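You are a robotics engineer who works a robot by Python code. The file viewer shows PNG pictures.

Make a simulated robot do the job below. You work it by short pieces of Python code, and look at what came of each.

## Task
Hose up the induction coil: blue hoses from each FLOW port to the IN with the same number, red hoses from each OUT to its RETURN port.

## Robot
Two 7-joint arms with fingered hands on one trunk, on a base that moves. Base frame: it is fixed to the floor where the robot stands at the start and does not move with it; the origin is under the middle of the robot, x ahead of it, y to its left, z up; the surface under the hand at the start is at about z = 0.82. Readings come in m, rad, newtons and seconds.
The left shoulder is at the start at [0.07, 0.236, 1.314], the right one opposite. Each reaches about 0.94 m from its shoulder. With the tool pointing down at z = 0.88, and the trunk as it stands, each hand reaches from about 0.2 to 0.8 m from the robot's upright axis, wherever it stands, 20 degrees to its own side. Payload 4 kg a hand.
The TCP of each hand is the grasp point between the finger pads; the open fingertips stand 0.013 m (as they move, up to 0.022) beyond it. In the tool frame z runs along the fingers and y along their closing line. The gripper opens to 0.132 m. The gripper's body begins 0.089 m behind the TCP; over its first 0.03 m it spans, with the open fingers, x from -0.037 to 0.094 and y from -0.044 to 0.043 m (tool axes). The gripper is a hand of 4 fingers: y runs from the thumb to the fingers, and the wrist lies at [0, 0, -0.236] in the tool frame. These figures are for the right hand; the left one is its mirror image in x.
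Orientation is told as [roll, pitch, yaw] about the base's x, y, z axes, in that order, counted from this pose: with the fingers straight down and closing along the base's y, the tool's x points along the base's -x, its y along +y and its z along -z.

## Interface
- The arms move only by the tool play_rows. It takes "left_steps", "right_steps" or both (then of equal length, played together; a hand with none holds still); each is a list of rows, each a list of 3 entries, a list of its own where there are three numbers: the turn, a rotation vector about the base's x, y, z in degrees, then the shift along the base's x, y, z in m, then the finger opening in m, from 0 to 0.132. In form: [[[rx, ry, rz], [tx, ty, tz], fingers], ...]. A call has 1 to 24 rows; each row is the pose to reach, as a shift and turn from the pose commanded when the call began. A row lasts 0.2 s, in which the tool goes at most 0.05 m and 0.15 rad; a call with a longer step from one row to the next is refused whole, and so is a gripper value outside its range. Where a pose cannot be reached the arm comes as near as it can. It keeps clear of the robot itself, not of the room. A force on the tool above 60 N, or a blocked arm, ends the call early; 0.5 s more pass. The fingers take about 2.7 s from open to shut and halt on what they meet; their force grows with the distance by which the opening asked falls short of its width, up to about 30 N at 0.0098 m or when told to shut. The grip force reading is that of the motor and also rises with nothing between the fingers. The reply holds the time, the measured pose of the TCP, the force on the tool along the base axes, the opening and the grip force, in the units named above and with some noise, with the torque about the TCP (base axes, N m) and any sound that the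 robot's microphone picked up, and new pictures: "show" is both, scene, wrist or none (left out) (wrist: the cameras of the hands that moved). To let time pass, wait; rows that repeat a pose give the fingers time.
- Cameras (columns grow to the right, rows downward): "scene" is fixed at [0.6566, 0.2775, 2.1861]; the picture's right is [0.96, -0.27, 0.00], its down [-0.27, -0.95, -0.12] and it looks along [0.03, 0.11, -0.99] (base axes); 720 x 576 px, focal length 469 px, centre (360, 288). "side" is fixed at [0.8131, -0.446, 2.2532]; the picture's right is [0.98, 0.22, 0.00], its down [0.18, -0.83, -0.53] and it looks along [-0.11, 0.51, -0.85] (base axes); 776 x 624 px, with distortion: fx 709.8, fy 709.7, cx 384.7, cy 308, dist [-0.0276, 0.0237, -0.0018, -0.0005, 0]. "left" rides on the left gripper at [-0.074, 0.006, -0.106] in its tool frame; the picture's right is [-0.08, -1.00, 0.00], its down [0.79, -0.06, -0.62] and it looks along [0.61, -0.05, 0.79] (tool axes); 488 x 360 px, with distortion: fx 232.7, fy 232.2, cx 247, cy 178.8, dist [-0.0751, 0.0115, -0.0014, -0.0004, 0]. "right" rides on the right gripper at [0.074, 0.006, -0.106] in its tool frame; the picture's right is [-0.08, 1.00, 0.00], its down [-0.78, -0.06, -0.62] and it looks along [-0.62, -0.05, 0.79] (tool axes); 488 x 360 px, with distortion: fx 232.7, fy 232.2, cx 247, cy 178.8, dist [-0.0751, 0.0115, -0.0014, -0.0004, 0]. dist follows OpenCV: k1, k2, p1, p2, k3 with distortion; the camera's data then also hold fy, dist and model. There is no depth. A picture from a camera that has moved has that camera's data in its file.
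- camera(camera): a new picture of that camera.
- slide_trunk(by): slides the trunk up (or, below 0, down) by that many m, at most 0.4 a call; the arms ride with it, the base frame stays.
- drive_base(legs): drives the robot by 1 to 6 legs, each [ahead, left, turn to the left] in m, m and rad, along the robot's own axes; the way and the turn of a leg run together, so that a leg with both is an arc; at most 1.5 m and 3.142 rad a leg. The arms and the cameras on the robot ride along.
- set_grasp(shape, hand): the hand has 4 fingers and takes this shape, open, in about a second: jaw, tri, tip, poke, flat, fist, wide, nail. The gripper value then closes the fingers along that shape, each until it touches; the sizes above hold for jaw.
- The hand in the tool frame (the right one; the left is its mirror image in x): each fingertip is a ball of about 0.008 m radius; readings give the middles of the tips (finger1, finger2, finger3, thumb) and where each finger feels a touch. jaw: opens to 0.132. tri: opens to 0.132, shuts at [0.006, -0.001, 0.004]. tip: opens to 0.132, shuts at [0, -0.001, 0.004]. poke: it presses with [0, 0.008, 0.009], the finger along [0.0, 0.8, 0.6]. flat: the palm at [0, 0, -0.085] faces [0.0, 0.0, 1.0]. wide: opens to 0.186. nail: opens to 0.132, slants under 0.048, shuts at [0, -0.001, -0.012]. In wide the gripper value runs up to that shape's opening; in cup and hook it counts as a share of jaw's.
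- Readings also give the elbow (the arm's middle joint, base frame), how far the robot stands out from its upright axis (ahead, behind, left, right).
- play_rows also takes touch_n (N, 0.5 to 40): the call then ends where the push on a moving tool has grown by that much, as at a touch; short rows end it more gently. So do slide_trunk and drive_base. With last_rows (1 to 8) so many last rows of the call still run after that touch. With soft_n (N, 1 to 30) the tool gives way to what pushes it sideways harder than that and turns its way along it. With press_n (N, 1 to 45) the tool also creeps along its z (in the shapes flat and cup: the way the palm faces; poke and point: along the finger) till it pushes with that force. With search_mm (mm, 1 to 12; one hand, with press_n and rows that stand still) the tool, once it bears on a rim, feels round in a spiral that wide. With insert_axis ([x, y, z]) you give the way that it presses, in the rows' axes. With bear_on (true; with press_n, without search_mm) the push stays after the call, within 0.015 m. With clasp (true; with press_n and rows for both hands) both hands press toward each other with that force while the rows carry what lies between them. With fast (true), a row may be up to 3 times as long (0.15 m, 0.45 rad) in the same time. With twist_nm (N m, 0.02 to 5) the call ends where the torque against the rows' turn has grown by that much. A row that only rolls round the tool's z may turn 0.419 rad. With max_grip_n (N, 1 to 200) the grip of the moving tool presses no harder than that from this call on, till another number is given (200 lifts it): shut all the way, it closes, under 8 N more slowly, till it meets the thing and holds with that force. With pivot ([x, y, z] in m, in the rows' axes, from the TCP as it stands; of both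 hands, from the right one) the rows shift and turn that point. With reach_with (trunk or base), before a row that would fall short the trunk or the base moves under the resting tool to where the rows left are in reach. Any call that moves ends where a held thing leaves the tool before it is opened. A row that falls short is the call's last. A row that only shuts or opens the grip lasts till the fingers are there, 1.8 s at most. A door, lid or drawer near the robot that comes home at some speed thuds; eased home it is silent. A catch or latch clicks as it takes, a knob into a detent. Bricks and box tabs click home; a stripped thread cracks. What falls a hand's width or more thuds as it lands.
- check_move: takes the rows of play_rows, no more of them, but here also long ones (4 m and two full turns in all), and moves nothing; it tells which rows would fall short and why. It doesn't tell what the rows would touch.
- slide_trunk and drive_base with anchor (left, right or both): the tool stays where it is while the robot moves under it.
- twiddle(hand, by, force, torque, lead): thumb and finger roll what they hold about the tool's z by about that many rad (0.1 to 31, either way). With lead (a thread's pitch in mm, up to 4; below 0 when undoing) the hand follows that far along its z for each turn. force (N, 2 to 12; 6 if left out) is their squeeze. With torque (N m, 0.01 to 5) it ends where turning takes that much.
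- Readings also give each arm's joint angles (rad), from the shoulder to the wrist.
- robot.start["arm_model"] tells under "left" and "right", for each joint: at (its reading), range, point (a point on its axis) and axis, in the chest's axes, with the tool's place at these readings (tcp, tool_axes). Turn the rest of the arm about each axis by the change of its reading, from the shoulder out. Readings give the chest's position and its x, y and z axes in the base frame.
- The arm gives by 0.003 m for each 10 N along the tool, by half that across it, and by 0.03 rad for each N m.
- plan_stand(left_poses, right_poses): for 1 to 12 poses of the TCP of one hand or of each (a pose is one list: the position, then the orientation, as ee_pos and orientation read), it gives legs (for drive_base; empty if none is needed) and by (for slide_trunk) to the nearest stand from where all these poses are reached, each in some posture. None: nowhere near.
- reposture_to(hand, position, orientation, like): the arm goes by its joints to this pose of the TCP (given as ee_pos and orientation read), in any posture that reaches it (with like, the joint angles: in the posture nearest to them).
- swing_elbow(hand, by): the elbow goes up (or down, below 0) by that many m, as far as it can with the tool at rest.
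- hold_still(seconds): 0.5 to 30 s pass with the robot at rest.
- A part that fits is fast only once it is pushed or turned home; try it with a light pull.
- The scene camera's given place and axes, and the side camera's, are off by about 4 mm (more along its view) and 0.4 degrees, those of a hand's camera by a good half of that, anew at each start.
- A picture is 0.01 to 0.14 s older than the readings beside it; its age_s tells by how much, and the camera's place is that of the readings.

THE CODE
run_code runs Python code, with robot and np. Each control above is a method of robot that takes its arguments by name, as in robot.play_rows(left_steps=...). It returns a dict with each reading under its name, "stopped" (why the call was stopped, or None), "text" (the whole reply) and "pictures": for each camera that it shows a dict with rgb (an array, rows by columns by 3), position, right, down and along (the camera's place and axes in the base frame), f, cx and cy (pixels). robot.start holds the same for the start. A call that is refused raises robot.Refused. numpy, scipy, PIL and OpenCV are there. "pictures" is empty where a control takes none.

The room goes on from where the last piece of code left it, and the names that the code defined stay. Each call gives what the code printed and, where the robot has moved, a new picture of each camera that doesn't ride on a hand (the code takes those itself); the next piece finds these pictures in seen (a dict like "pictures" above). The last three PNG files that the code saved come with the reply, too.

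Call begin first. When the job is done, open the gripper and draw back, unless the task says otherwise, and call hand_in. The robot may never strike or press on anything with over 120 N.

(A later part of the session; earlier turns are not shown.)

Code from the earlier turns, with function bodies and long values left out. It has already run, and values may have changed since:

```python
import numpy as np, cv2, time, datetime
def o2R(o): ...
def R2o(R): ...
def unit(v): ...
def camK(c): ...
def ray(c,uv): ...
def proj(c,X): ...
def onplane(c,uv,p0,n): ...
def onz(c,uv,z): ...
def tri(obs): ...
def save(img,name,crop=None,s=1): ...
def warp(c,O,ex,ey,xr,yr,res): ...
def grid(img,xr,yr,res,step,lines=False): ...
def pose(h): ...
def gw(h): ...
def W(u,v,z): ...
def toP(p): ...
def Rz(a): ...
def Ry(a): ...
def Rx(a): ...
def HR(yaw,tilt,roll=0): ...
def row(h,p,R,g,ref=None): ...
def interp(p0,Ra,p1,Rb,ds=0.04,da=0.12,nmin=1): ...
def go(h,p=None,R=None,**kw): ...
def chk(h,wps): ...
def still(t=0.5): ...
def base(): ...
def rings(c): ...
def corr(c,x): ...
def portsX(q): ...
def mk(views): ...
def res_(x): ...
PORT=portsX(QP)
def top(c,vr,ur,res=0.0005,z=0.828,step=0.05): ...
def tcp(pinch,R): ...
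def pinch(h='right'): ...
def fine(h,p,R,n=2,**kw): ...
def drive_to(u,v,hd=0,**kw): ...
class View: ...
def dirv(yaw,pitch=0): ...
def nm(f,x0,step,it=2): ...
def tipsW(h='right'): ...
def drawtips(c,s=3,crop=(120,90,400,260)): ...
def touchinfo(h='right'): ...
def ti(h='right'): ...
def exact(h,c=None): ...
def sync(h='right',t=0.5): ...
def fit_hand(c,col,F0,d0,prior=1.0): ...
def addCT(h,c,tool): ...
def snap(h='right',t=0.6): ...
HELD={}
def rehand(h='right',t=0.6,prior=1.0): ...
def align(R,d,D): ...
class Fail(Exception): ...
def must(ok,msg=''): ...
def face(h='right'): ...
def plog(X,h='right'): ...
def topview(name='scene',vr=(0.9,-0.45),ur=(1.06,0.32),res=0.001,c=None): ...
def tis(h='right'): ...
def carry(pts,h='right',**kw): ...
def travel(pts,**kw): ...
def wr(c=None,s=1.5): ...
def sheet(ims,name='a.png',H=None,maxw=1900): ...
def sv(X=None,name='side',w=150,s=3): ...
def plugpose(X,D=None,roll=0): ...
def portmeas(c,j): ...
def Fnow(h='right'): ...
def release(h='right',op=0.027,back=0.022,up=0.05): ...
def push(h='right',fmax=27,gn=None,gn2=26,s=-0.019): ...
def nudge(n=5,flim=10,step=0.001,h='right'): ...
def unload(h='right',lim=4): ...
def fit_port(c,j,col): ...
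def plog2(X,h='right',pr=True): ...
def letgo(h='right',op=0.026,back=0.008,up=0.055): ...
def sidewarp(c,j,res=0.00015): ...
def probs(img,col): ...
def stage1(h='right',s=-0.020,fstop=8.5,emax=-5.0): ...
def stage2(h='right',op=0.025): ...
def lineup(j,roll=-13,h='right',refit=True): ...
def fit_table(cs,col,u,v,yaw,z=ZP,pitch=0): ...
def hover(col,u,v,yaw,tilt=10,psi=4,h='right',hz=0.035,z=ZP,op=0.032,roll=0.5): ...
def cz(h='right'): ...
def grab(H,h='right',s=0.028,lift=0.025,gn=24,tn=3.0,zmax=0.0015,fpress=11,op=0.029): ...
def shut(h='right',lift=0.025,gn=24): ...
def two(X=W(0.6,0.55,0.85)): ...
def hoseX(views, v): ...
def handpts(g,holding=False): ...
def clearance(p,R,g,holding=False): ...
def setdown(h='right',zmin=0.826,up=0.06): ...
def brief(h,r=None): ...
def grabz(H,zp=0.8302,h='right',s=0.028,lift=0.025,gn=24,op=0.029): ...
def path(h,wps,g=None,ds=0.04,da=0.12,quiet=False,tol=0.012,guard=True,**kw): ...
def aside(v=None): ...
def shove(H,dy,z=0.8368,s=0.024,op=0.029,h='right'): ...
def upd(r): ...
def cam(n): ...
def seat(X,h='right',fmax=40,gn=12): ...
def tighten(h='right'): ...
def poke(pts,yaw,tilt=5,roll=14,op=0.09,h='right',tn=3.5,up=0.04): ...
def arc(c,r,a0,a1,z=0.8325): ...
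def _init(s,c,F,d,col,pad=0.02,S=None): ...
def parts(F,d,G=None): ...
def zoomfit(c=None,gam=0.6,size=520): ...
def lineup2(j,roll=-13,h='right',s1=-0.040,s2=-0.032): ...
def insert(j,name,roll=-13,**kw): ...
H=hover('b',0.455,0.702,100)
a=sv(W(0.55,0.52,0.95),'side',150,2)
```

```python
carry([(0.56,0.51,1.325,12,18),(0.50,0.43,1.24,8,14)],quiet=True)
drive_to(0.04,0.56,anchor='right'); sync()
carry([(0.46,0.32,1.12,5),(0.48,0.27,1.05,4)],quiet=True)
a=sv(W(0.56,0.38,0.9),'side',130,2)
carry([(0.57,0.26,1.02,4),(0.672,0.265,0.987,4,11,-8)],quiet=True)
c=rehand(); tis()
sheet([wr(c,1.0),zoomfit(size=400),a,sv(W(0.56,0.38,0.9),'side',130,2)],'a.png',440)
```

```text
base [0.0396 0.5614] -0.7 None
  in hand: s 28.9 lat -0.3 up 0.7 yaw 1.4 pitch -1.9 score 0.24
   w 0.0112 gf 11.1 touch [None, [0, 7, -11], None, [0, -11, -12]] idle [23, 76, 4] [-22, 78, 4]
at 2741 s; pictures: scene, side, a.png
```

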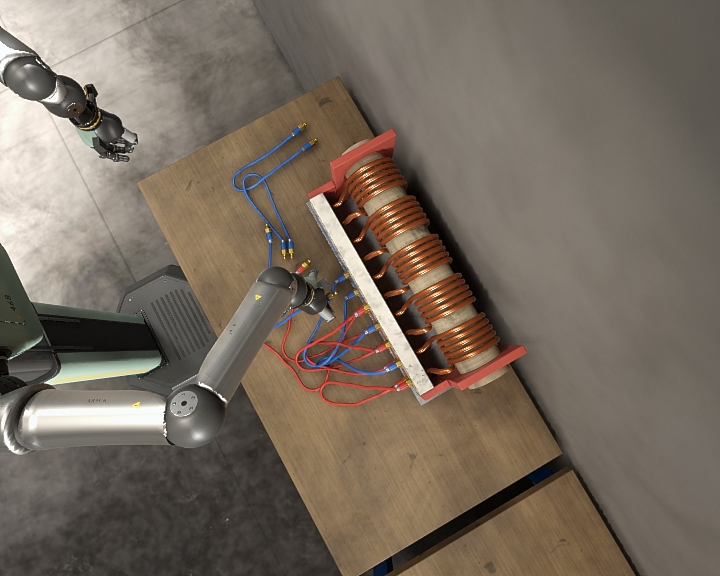

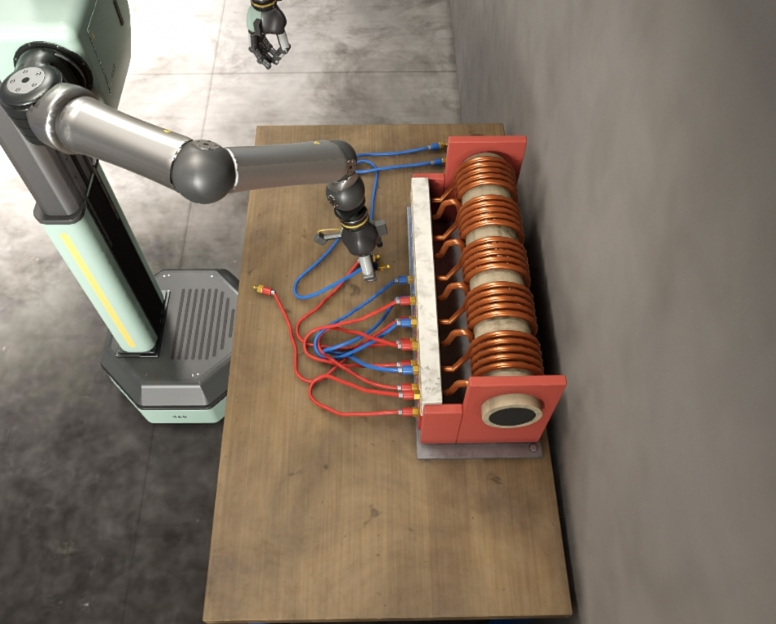

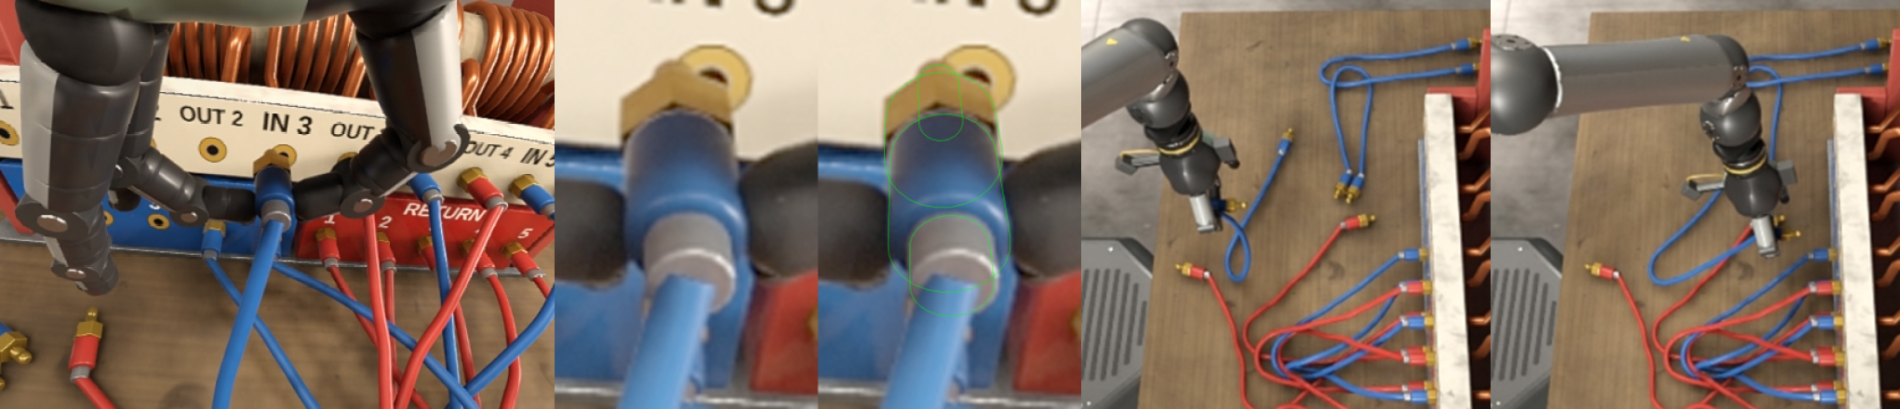

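```python
insert(14,'B3',roll=-14); a=wr(s=1.05)
aside(0.0)
sheet([HELD['w1'],a],'a.png'); sheet([topview(vr=(0.80,0.0),ur=(0.80,0.34),res=0.0006)],'b.png')
```

```text
port offset mm [ 1.  -1.7 -2.1] from [13]
  port offset mm [ 1.  -2.1 -1. ] from [13]
   w 0.0114 gf 11.0 touch [None, [-1, 7, -11], None, [1, -11, -12]] idle [23, 76, 4] [-22, 78, 4]
-20.3:-0 -19.4:-0 -17.7:-1 -14.4:-0 -13.8:1 -13.5:1 -11.8:4 -10.8:4 -9.8:7 -8.0:4 -5.6:6 -5.4:9
  e [-6.2  0.5 -1.2] F [-8.7  0.3 -0.5] T [-0.   -0.1   0.01] w 0.0113 -x-x 
   w 0.0113 gf 23.5 touch [None, [1, 7, -12], None, [0, -10, -12]] idle [23, 76, 4] [-22, 78, 4]
  in hand: s 29.4 lat 0.1 up 0.9 yaw 0.4 pitch 1.8 score 0.42
  fitted face [-5.8  1.2 -0. ]
  pin [-50.5  -0.6  -3.7] F [-1.3 -0.2  0. ] w 0.0055 gf 6 [[-1, 3, -12], None, [-1, -7, -12]] 
-50.1:3 -50.5:6 -50.0:8 -48.7:11 -47.5:12 -46.5:14 -46.3:15 -46.3:16 -45.8:18 -41.7:16['snap'] -41.6:16 -40.5:19 -40.6:21
SNAPPED
DONE [3, 4, 5, 6, 7, 8, 9, 14, 15, 16, 17, 18, 19]
at 2807 s; pictures: scene, side, a.png, b.png
```

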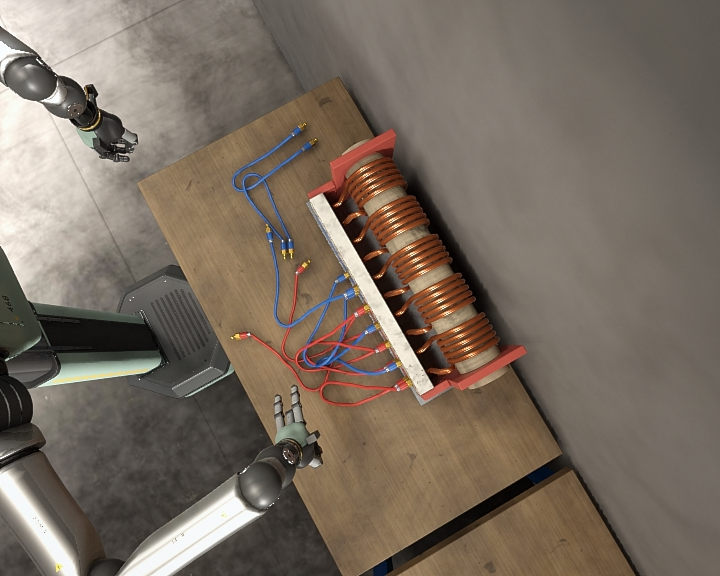

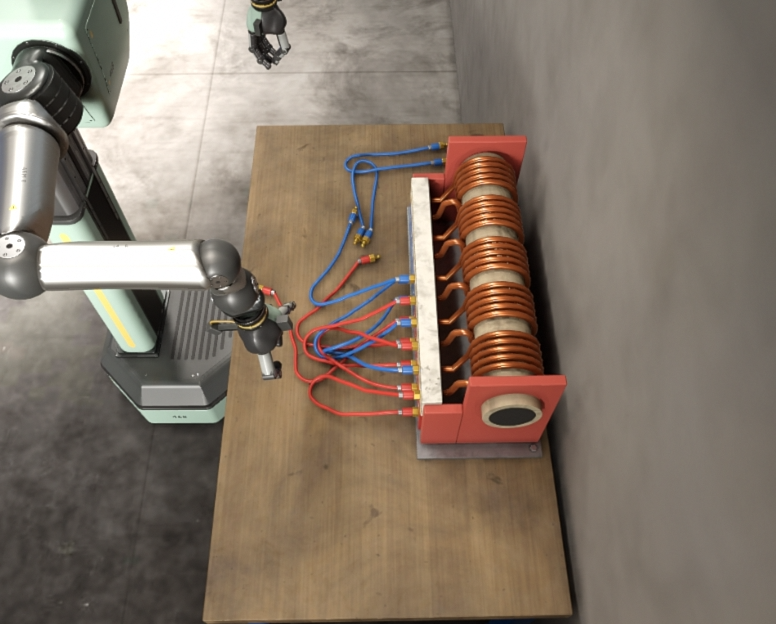

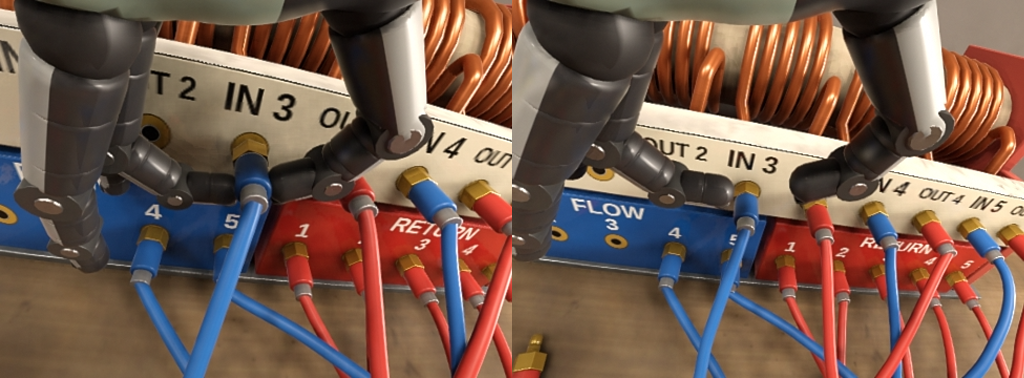

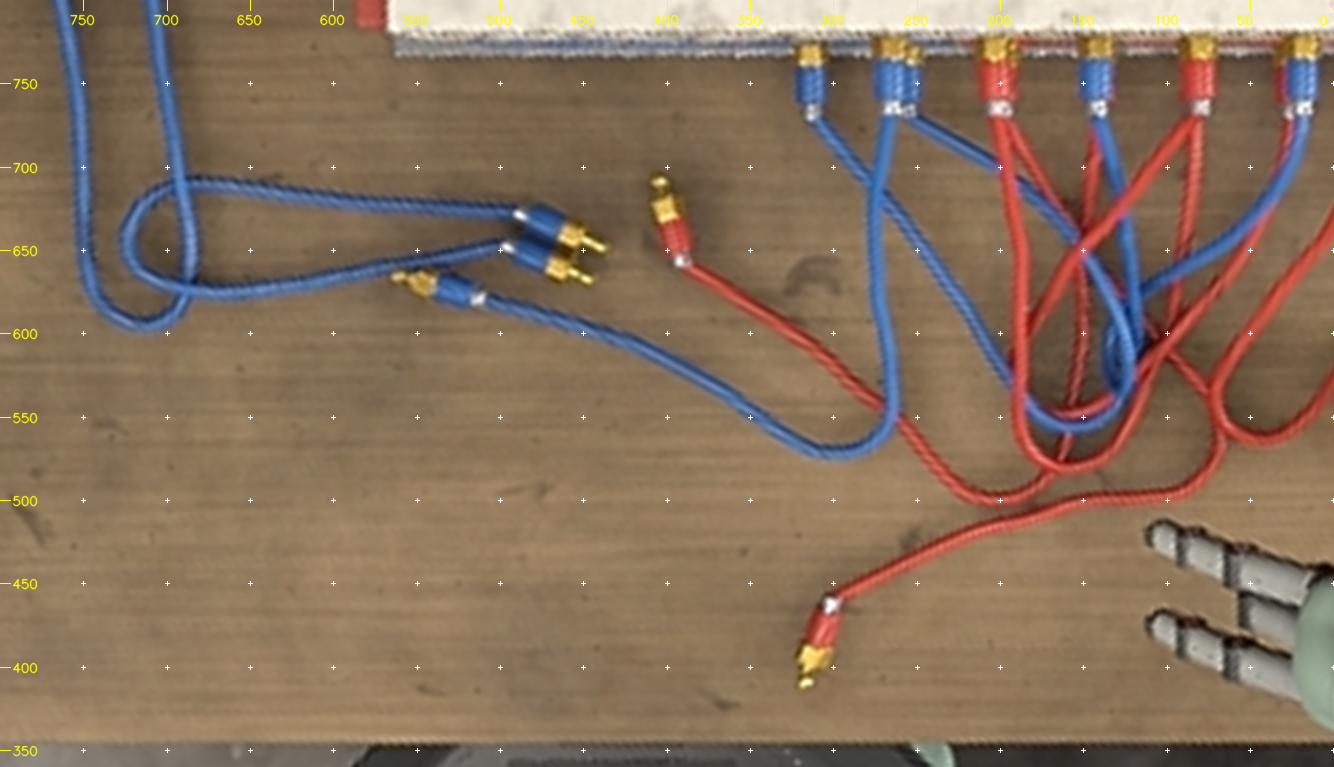

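```python
travel([(0.52,0.25,1.08,10,10)],g=0.09)
drive_to(0.035,0.76)
poke([(0.637,0.515,0.8325),(0.56,0.515,0.8325),(0.485,0.505,0.8325)],yaw=10,roll=16,tn=4)
poke([(0.691,0.495,0.8325),(0.64,0.50,0.8325),(0.585,0.52,0.8325)],yaw=10,roll=16,tn=4)
aside(0.2)
sheet([topview(vr=(0.85,0.15),ur=(0.90,0.34),res=0.0007)],'a.png')
```

```text
base [0.0337 0.7596] -0.8 None
thumb [ 0.0001 -0.0551  0.0044] fingers above by 0.029
end [0.4861 0.5056 0.8318] True
thumb [ 0.0004 -0.0542  0.0035] fingers above by 0.028
end [0.5861 0.5216 0.8325] True
at 2850 s; pictures: scene, side, a.png
```

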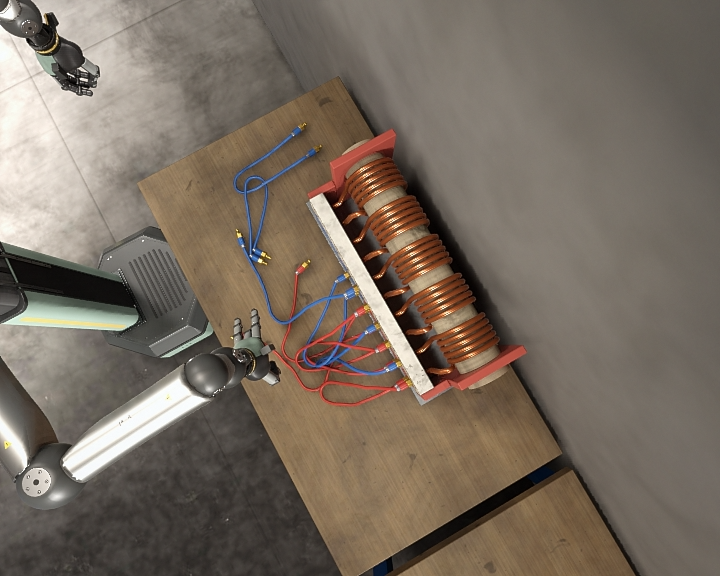

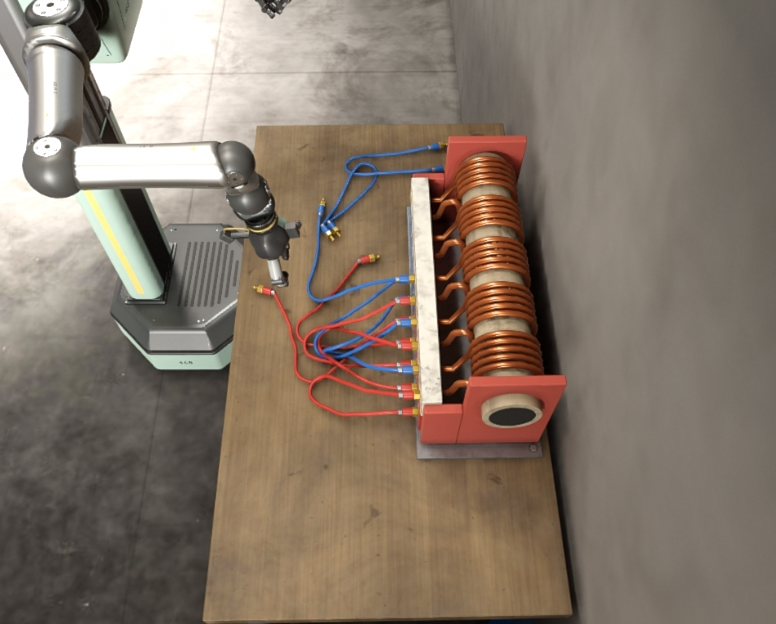

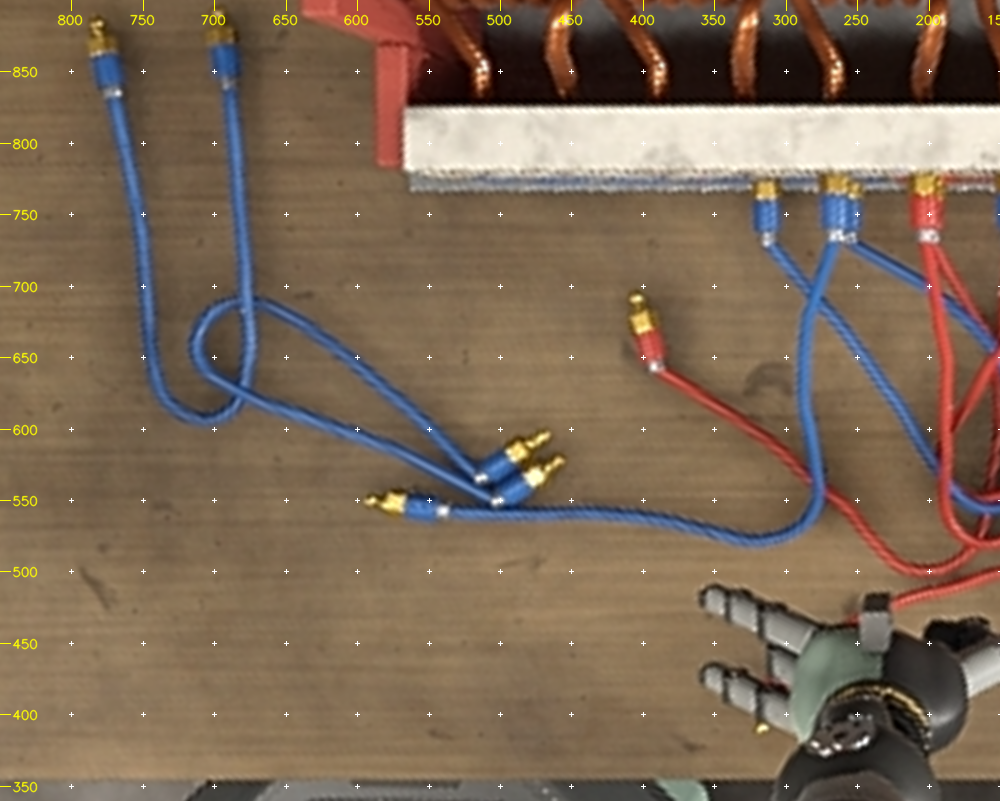

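```python
import inspect
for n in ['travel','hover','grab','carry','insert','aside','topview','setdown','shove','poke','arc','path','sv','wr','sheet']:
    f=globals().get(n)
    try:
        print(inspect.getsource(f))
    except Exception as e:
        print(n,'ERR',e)
sheet([topview(vr=(0.9,-0.1),ur=(1.0,0.32),res=0.0008)],'a.png')
```

```text
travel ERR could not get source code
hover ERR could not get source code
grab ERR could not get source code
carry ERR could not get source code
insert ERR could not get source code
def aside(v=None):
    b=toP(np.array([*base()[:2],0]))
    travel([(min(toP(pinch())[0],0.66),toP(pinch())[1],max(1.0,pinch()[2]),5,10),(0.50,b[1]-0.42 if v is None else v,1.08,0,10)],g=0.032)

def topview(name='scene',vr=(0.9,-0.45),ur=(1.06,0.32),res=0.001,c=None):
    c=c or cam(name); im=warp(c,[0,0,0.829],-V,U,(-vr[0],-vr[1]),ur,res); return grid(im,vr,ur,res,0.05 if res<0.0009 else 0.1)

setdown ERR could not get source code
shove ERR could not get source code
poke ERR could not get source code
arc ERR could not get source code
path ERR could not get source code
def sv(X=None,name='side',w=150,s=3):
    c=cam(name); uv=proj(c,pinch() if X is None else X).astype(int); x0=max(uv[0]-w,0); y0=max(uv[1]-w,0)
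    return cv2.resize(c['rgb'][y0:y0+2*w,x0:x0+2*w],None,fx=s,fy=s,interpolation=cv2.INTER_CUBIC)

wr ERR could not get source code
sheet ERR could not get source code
at 2852 s; pictures: a.png
```

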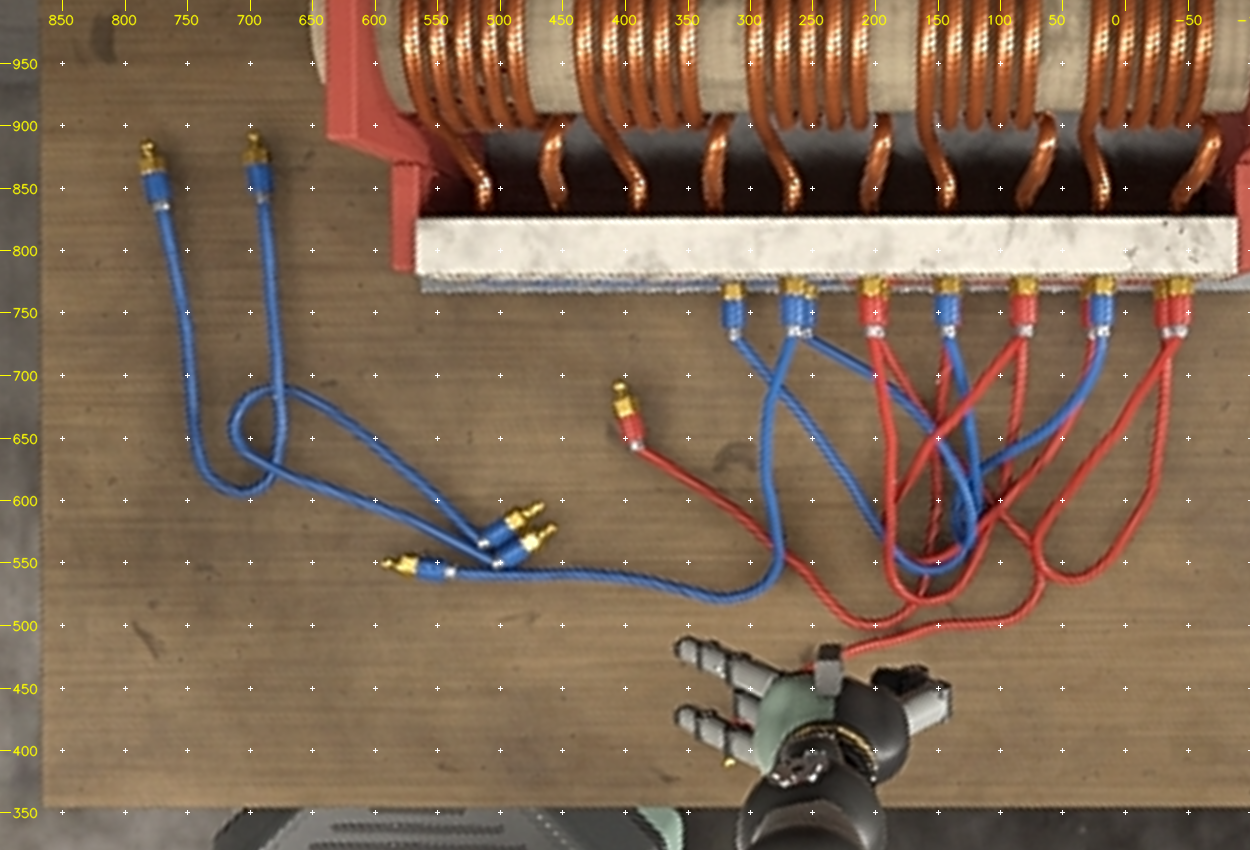

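```python
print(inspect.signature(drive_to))
drive_to(0.04,0.58); sync()
print(toP(pinch()), toP(np.array([*base()[:2],0])))
travel([(0.55,0.25,1.06,10,10),(0.62,0.39,1.0,20,10),(0.655,0.395,0.90,21,10)],g=0.032)
H=hover('r',0.662,0.396,17)
sheet([wr(H['c'],1.3),H['im']],'a.png',470)
```

```text
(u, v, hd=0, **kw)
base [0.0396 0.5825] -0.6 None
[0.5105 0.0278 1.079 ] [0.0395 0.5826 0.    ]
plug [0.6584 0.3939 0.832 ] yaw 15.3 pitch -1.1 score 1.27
at 2864 s; pictures: scene, side, a.png
```

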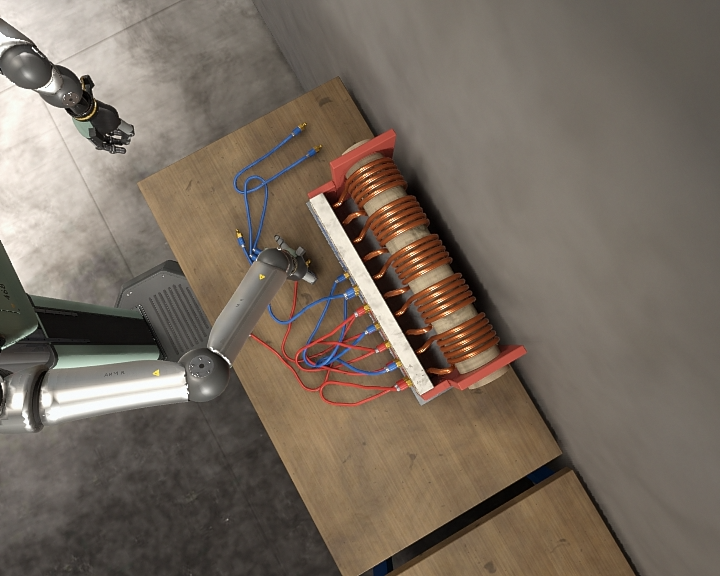

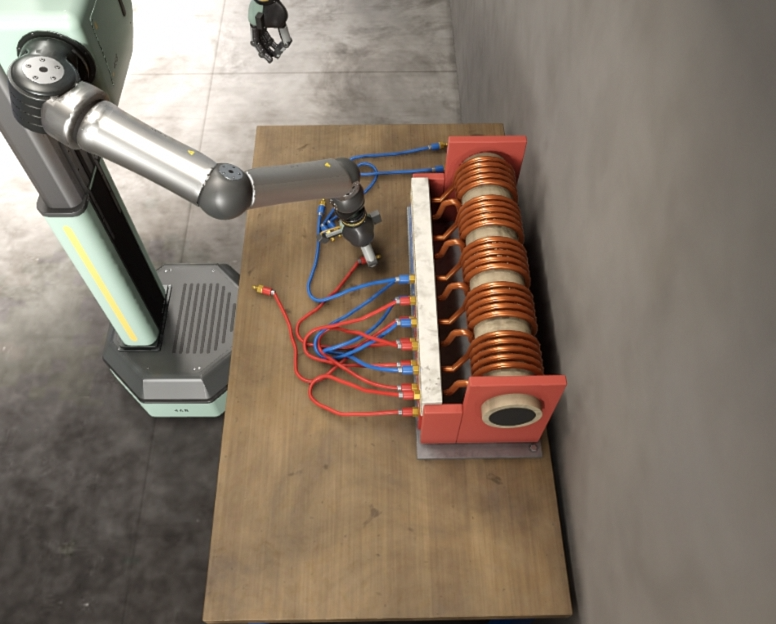

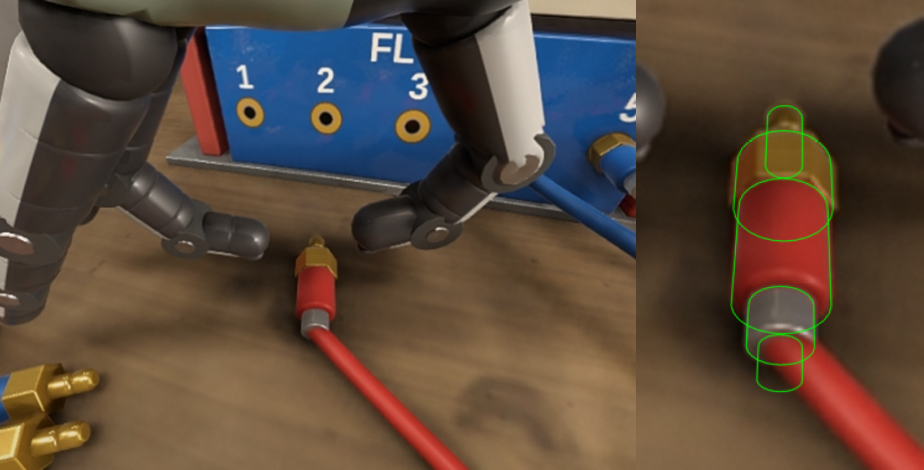

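```python
tis()
grab(H,gn=24,s=0.027)
sheet([wr(s=1.2),zoomfit(size=430)],'a.png',430)
```

```text
w 0.0321 gf 0.0 touch [None, None, None, None] idle [22, 103, -13] [-22, 102, -11]
plug [0.6592 0.3943 0.8318] yaw 15.5 pitch -0.7 score 1.23
829.7:0.6x--- 829.6:2.6xx-x 829.3:5.2xx-x
   w 0.0164 gf 6.6 touch [[24, 100, -4], [-1, 9, -13], [-22, 90, 3], [0, -12, -11]] idle [23, 100, -10] [-23, 91, -2]
   w 0.0132 gf 10.3 touch [None, [0, 8, -13], None, [0, -11, -11]] idle [23, 78, 4] [-23, 79, 4]
  in hand: s 25.7 lat -1.0 up -0.3 yaw 19.2 pitch -5.1 score 0.51
at 2886 s; pictures: scene, side, a.png
```

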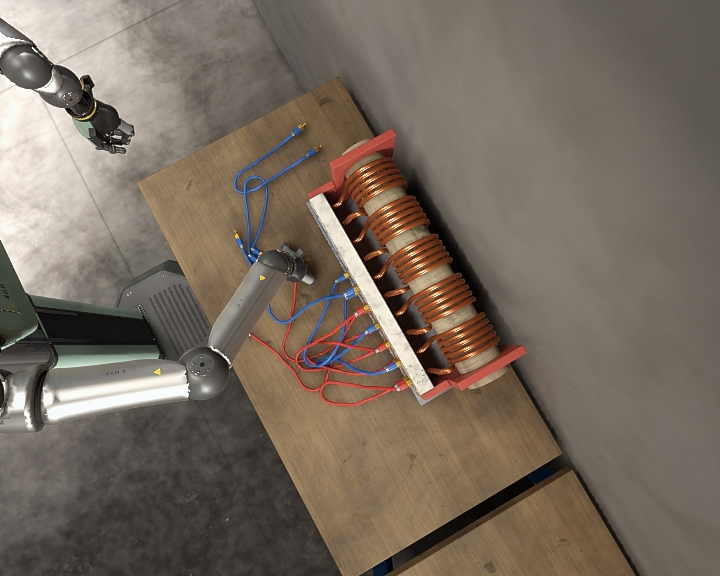

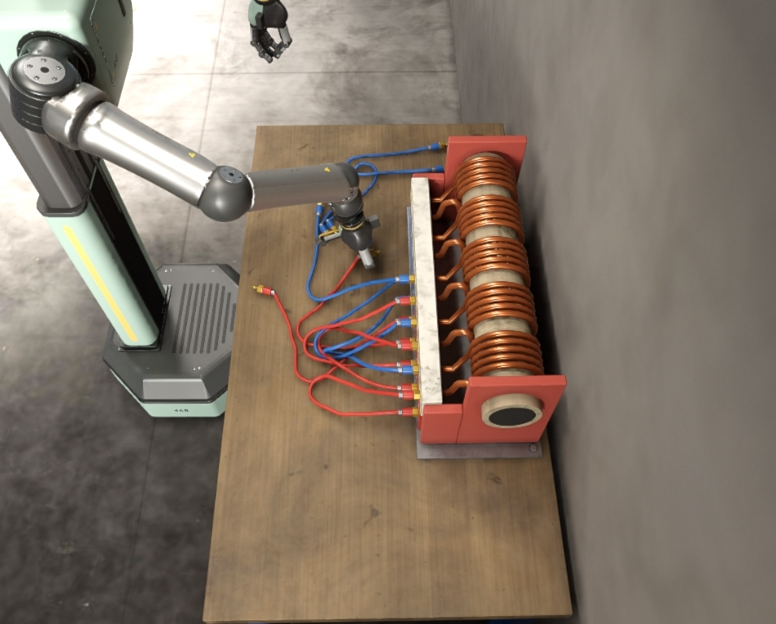

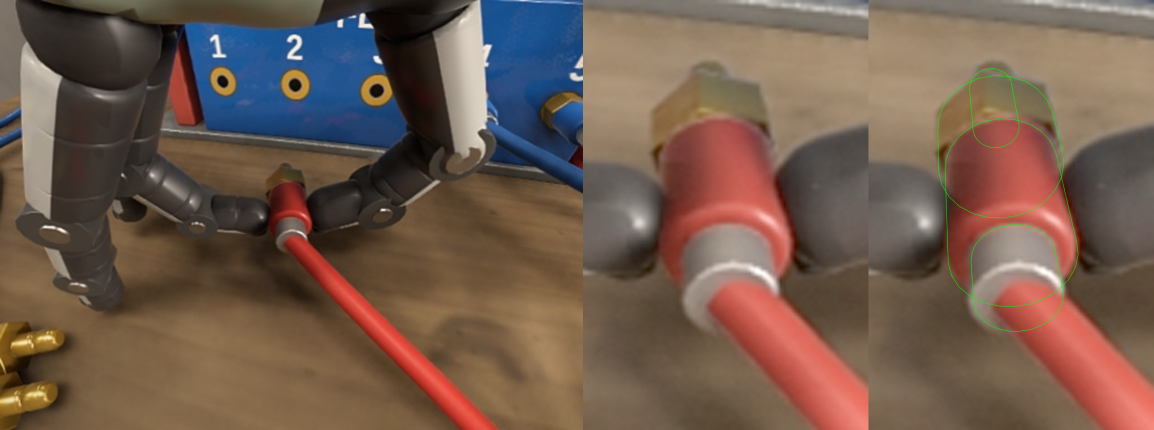

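```python
v=toP(PORT[13])[1]; print(v)
carry([(0.645,0.385,0.90,15,10,0),(0.64,0.35,0.97,8,11,-4),(0.672,v+0.013,0.987,4,11,-8)],quiet=True)
rehand(); tis(); print(Fnow('right'))
sheet([wr(s=1.2),zoomfit(size=430),sv(w=100,s=2)],'a.png',430)
```

```text
0.30908804441206045
  in hand: s 25.3 lat -0.6 up 0.2 yaw 2.2 pitch -2.6 score 0.63
   w 0.0113 gf 24.0 touch [None, [-1, 8, -12], None, [0, -11, -13]] idle [23, 78, 4] [-23, 79, 4]
[-0.1593  0.151  -0.45  ]
at 2895 s; pictures: scene, side, a.png
```

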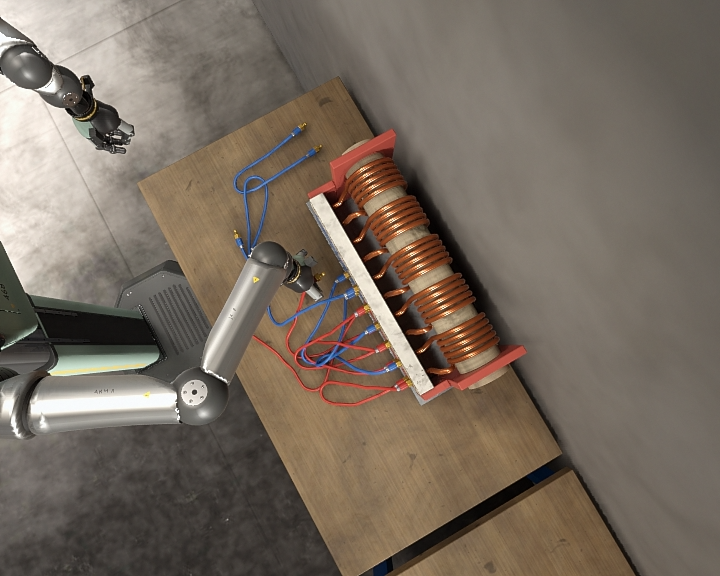

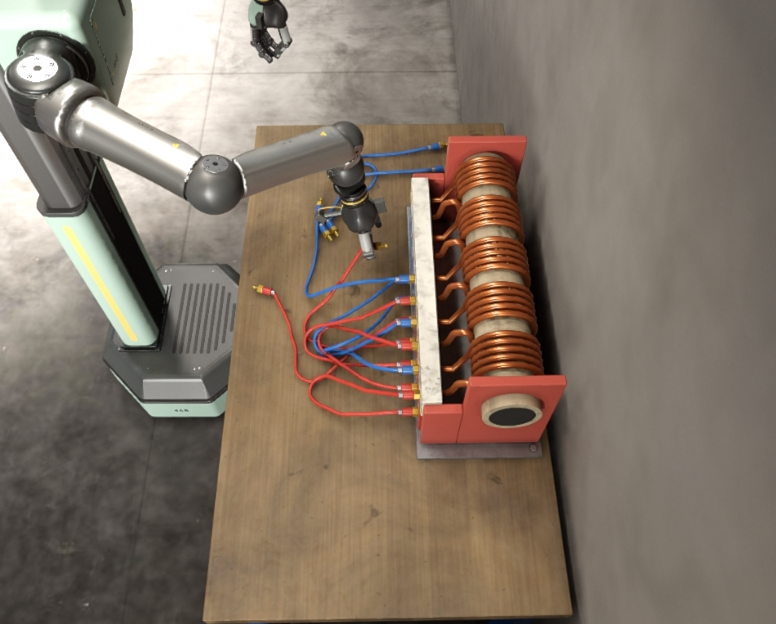

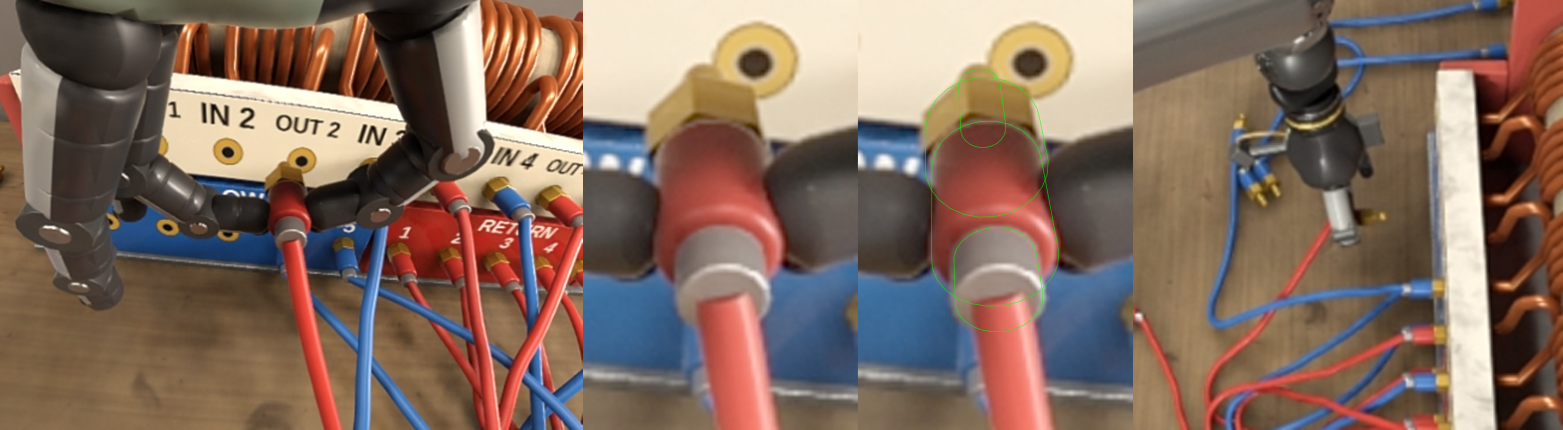

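```python
insert(13,'A1',roll=-14)
aside()
sheet([HELD['w1'],HELD['w2'],sv(PORT[13],'side',90,3)],'a.png',430)
sheet([topview(vr=(0.9,-0.1),ur=(1.0,0.32),res=0.0008)],'b.png')
```

```text
port offset mm [ 1.  -0.9 -1.1] from [12]
  port offset mm [ 0.9 -1.5 -0.8] from [12, 2]
   w 0.0114 gf 10.3 touch [None, [0, 7, -12], None, [0, -11, -11]] idle [23, 76, 4] [-23, 77, 3]
-22.0:0 -18.0:0 -15.3:0 -16.4:0 -13.8:2 -13.5:3 -12.3:5 -10.2:5 -8.7:4 -8.9:6 -7.3:9
  e [-7.8 -0.9  0.3] F [-8.5  0.5 -1. ] T [-0.02 -0.08  0.06] w 0.0110 -xxx 
   w 0.0110 gf 23.7 touch [None, [0, 8, -12], [-30, 77, 5], [0, -10, -11]] idle [24, 78, 4] [-23, 77, 3]
  in hand: s 25.0 lat -0.4 up -0.0 yaw 1.1 pitch 0.2 score 0.49
  fitted face [-8.1 -0.2  0.1]
  pin [-51.8  -0.5  -3.8] F [-0.4  0.1  0.2] w 0.0062 gf 6 [[-2, 4, -12], None, [-3, -8, -12]] 
-51.8:3 -52.5:5 -52.1:8 -50.6:10 -50.1:13 -49.2:15 -46.7:16 -46.1:18 -45.6:18 -44.9:21 -44.6:23 -41.4:21['snap']
SNAPPED
DONE [3, 4, 5, 6, 7, 8, 9, 13, 14, 15, 16, 17, 18, 19]
at 2957 s; pictures: scene, side, a.png, b.png
```

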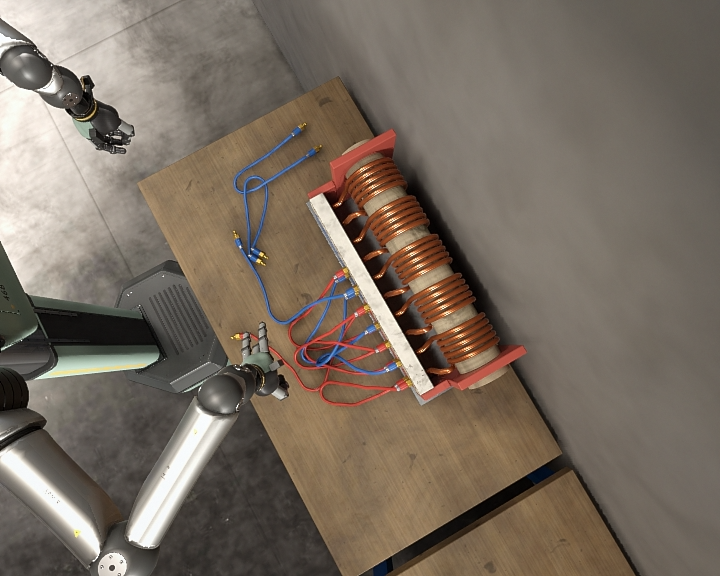

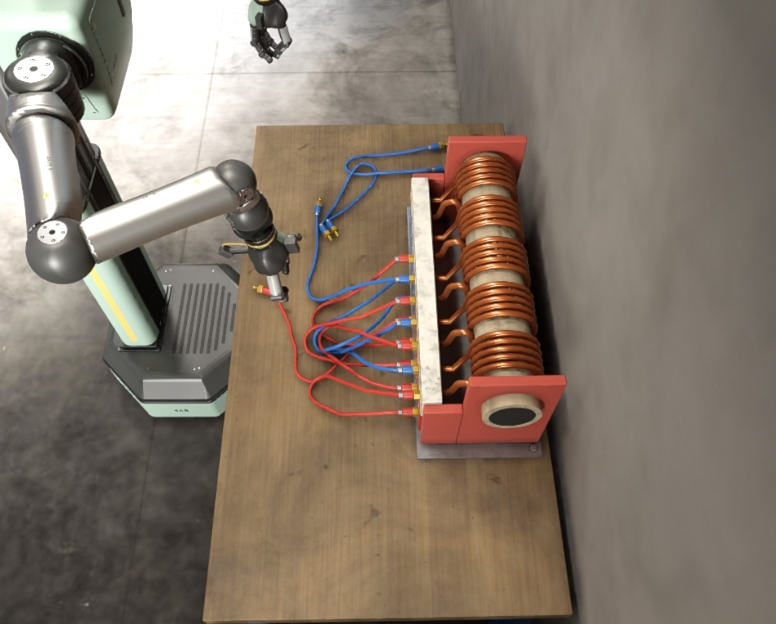

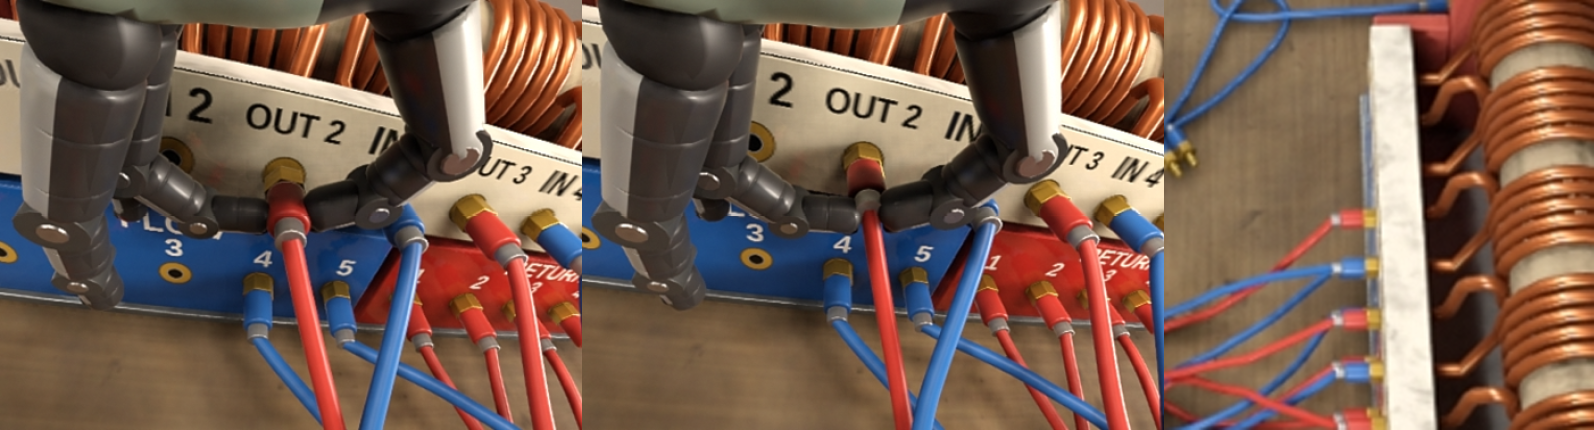

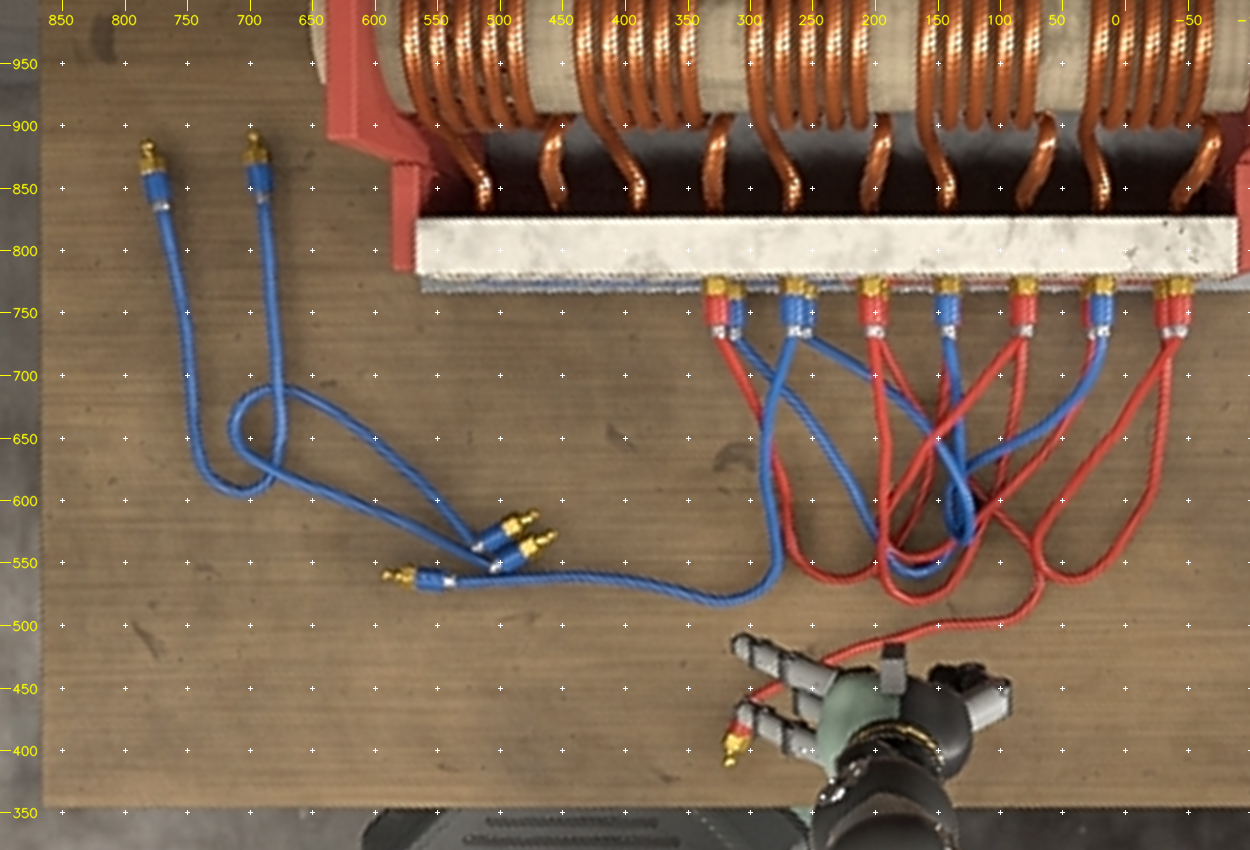

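```python
drive_to(0.04,0.76); sync()
travel([(0.52,0.45,1.04,40,10),(0.535,0.555,0.95,86,10)],g=0.032)
H=hover('b',0.537,0.557,82)
sheet([wr(H['c'],1.3),H['im']],'a.png',470)
```

```text
base [0.0452 0.7588] -0.6 None
plug [0.5376 0.5562 0.8315] yaw 83.0 pitch 0.1 score 1.18
at 2969 s; pictures: scene, side, a.png
```

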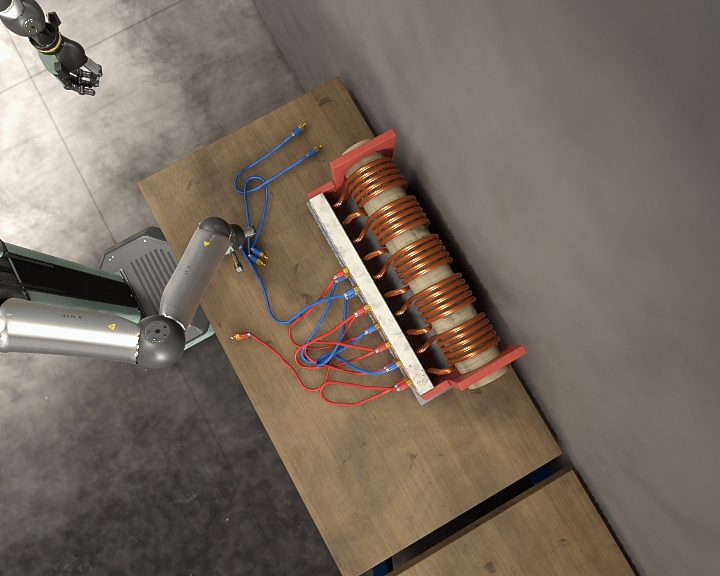

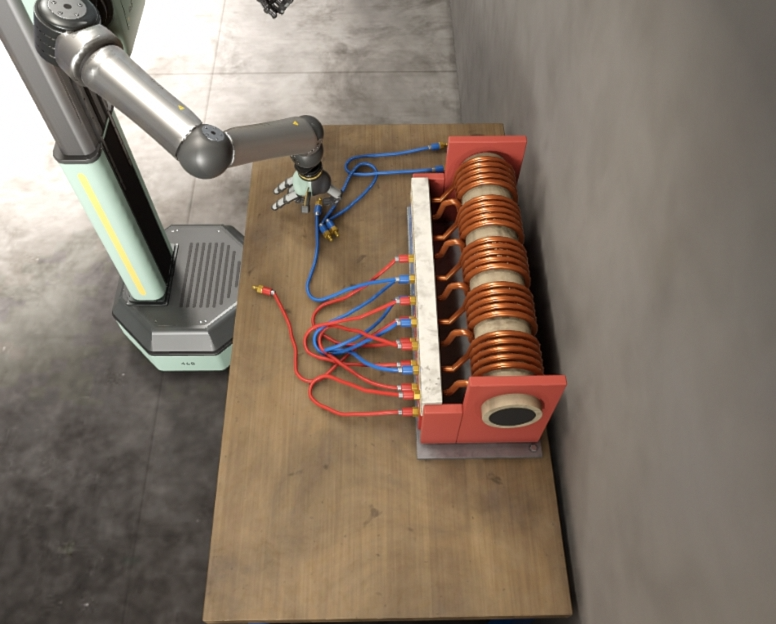

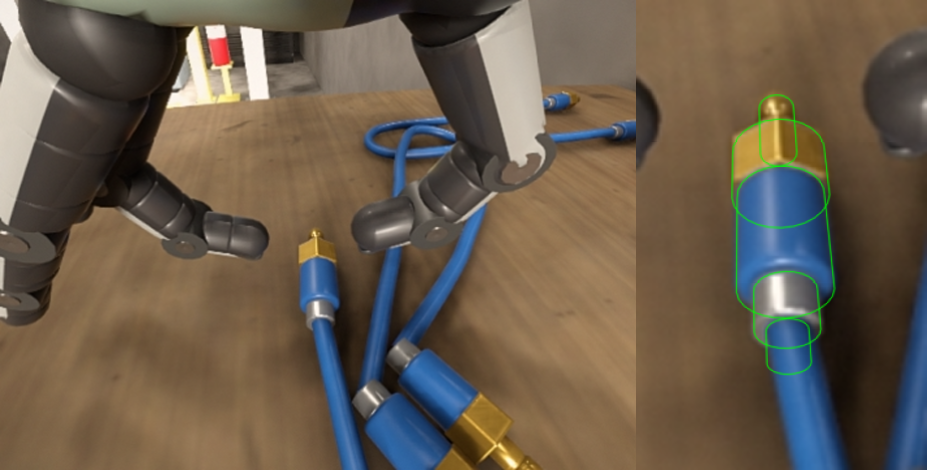

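```python
q=shove(H,0.032); print(q)
H=hover('b',q[0],q[1],88)
sheet([wr(H['c'],1.3),H['im']],'a.png',470)
```

```text
[0.5116 0.5575 0.8315]
plug [0.5276 0.5525 0.8316] yaw 101.5 pitch 0.4 score 1.15
at 2982 s; pictures: scene, side, a.png
```

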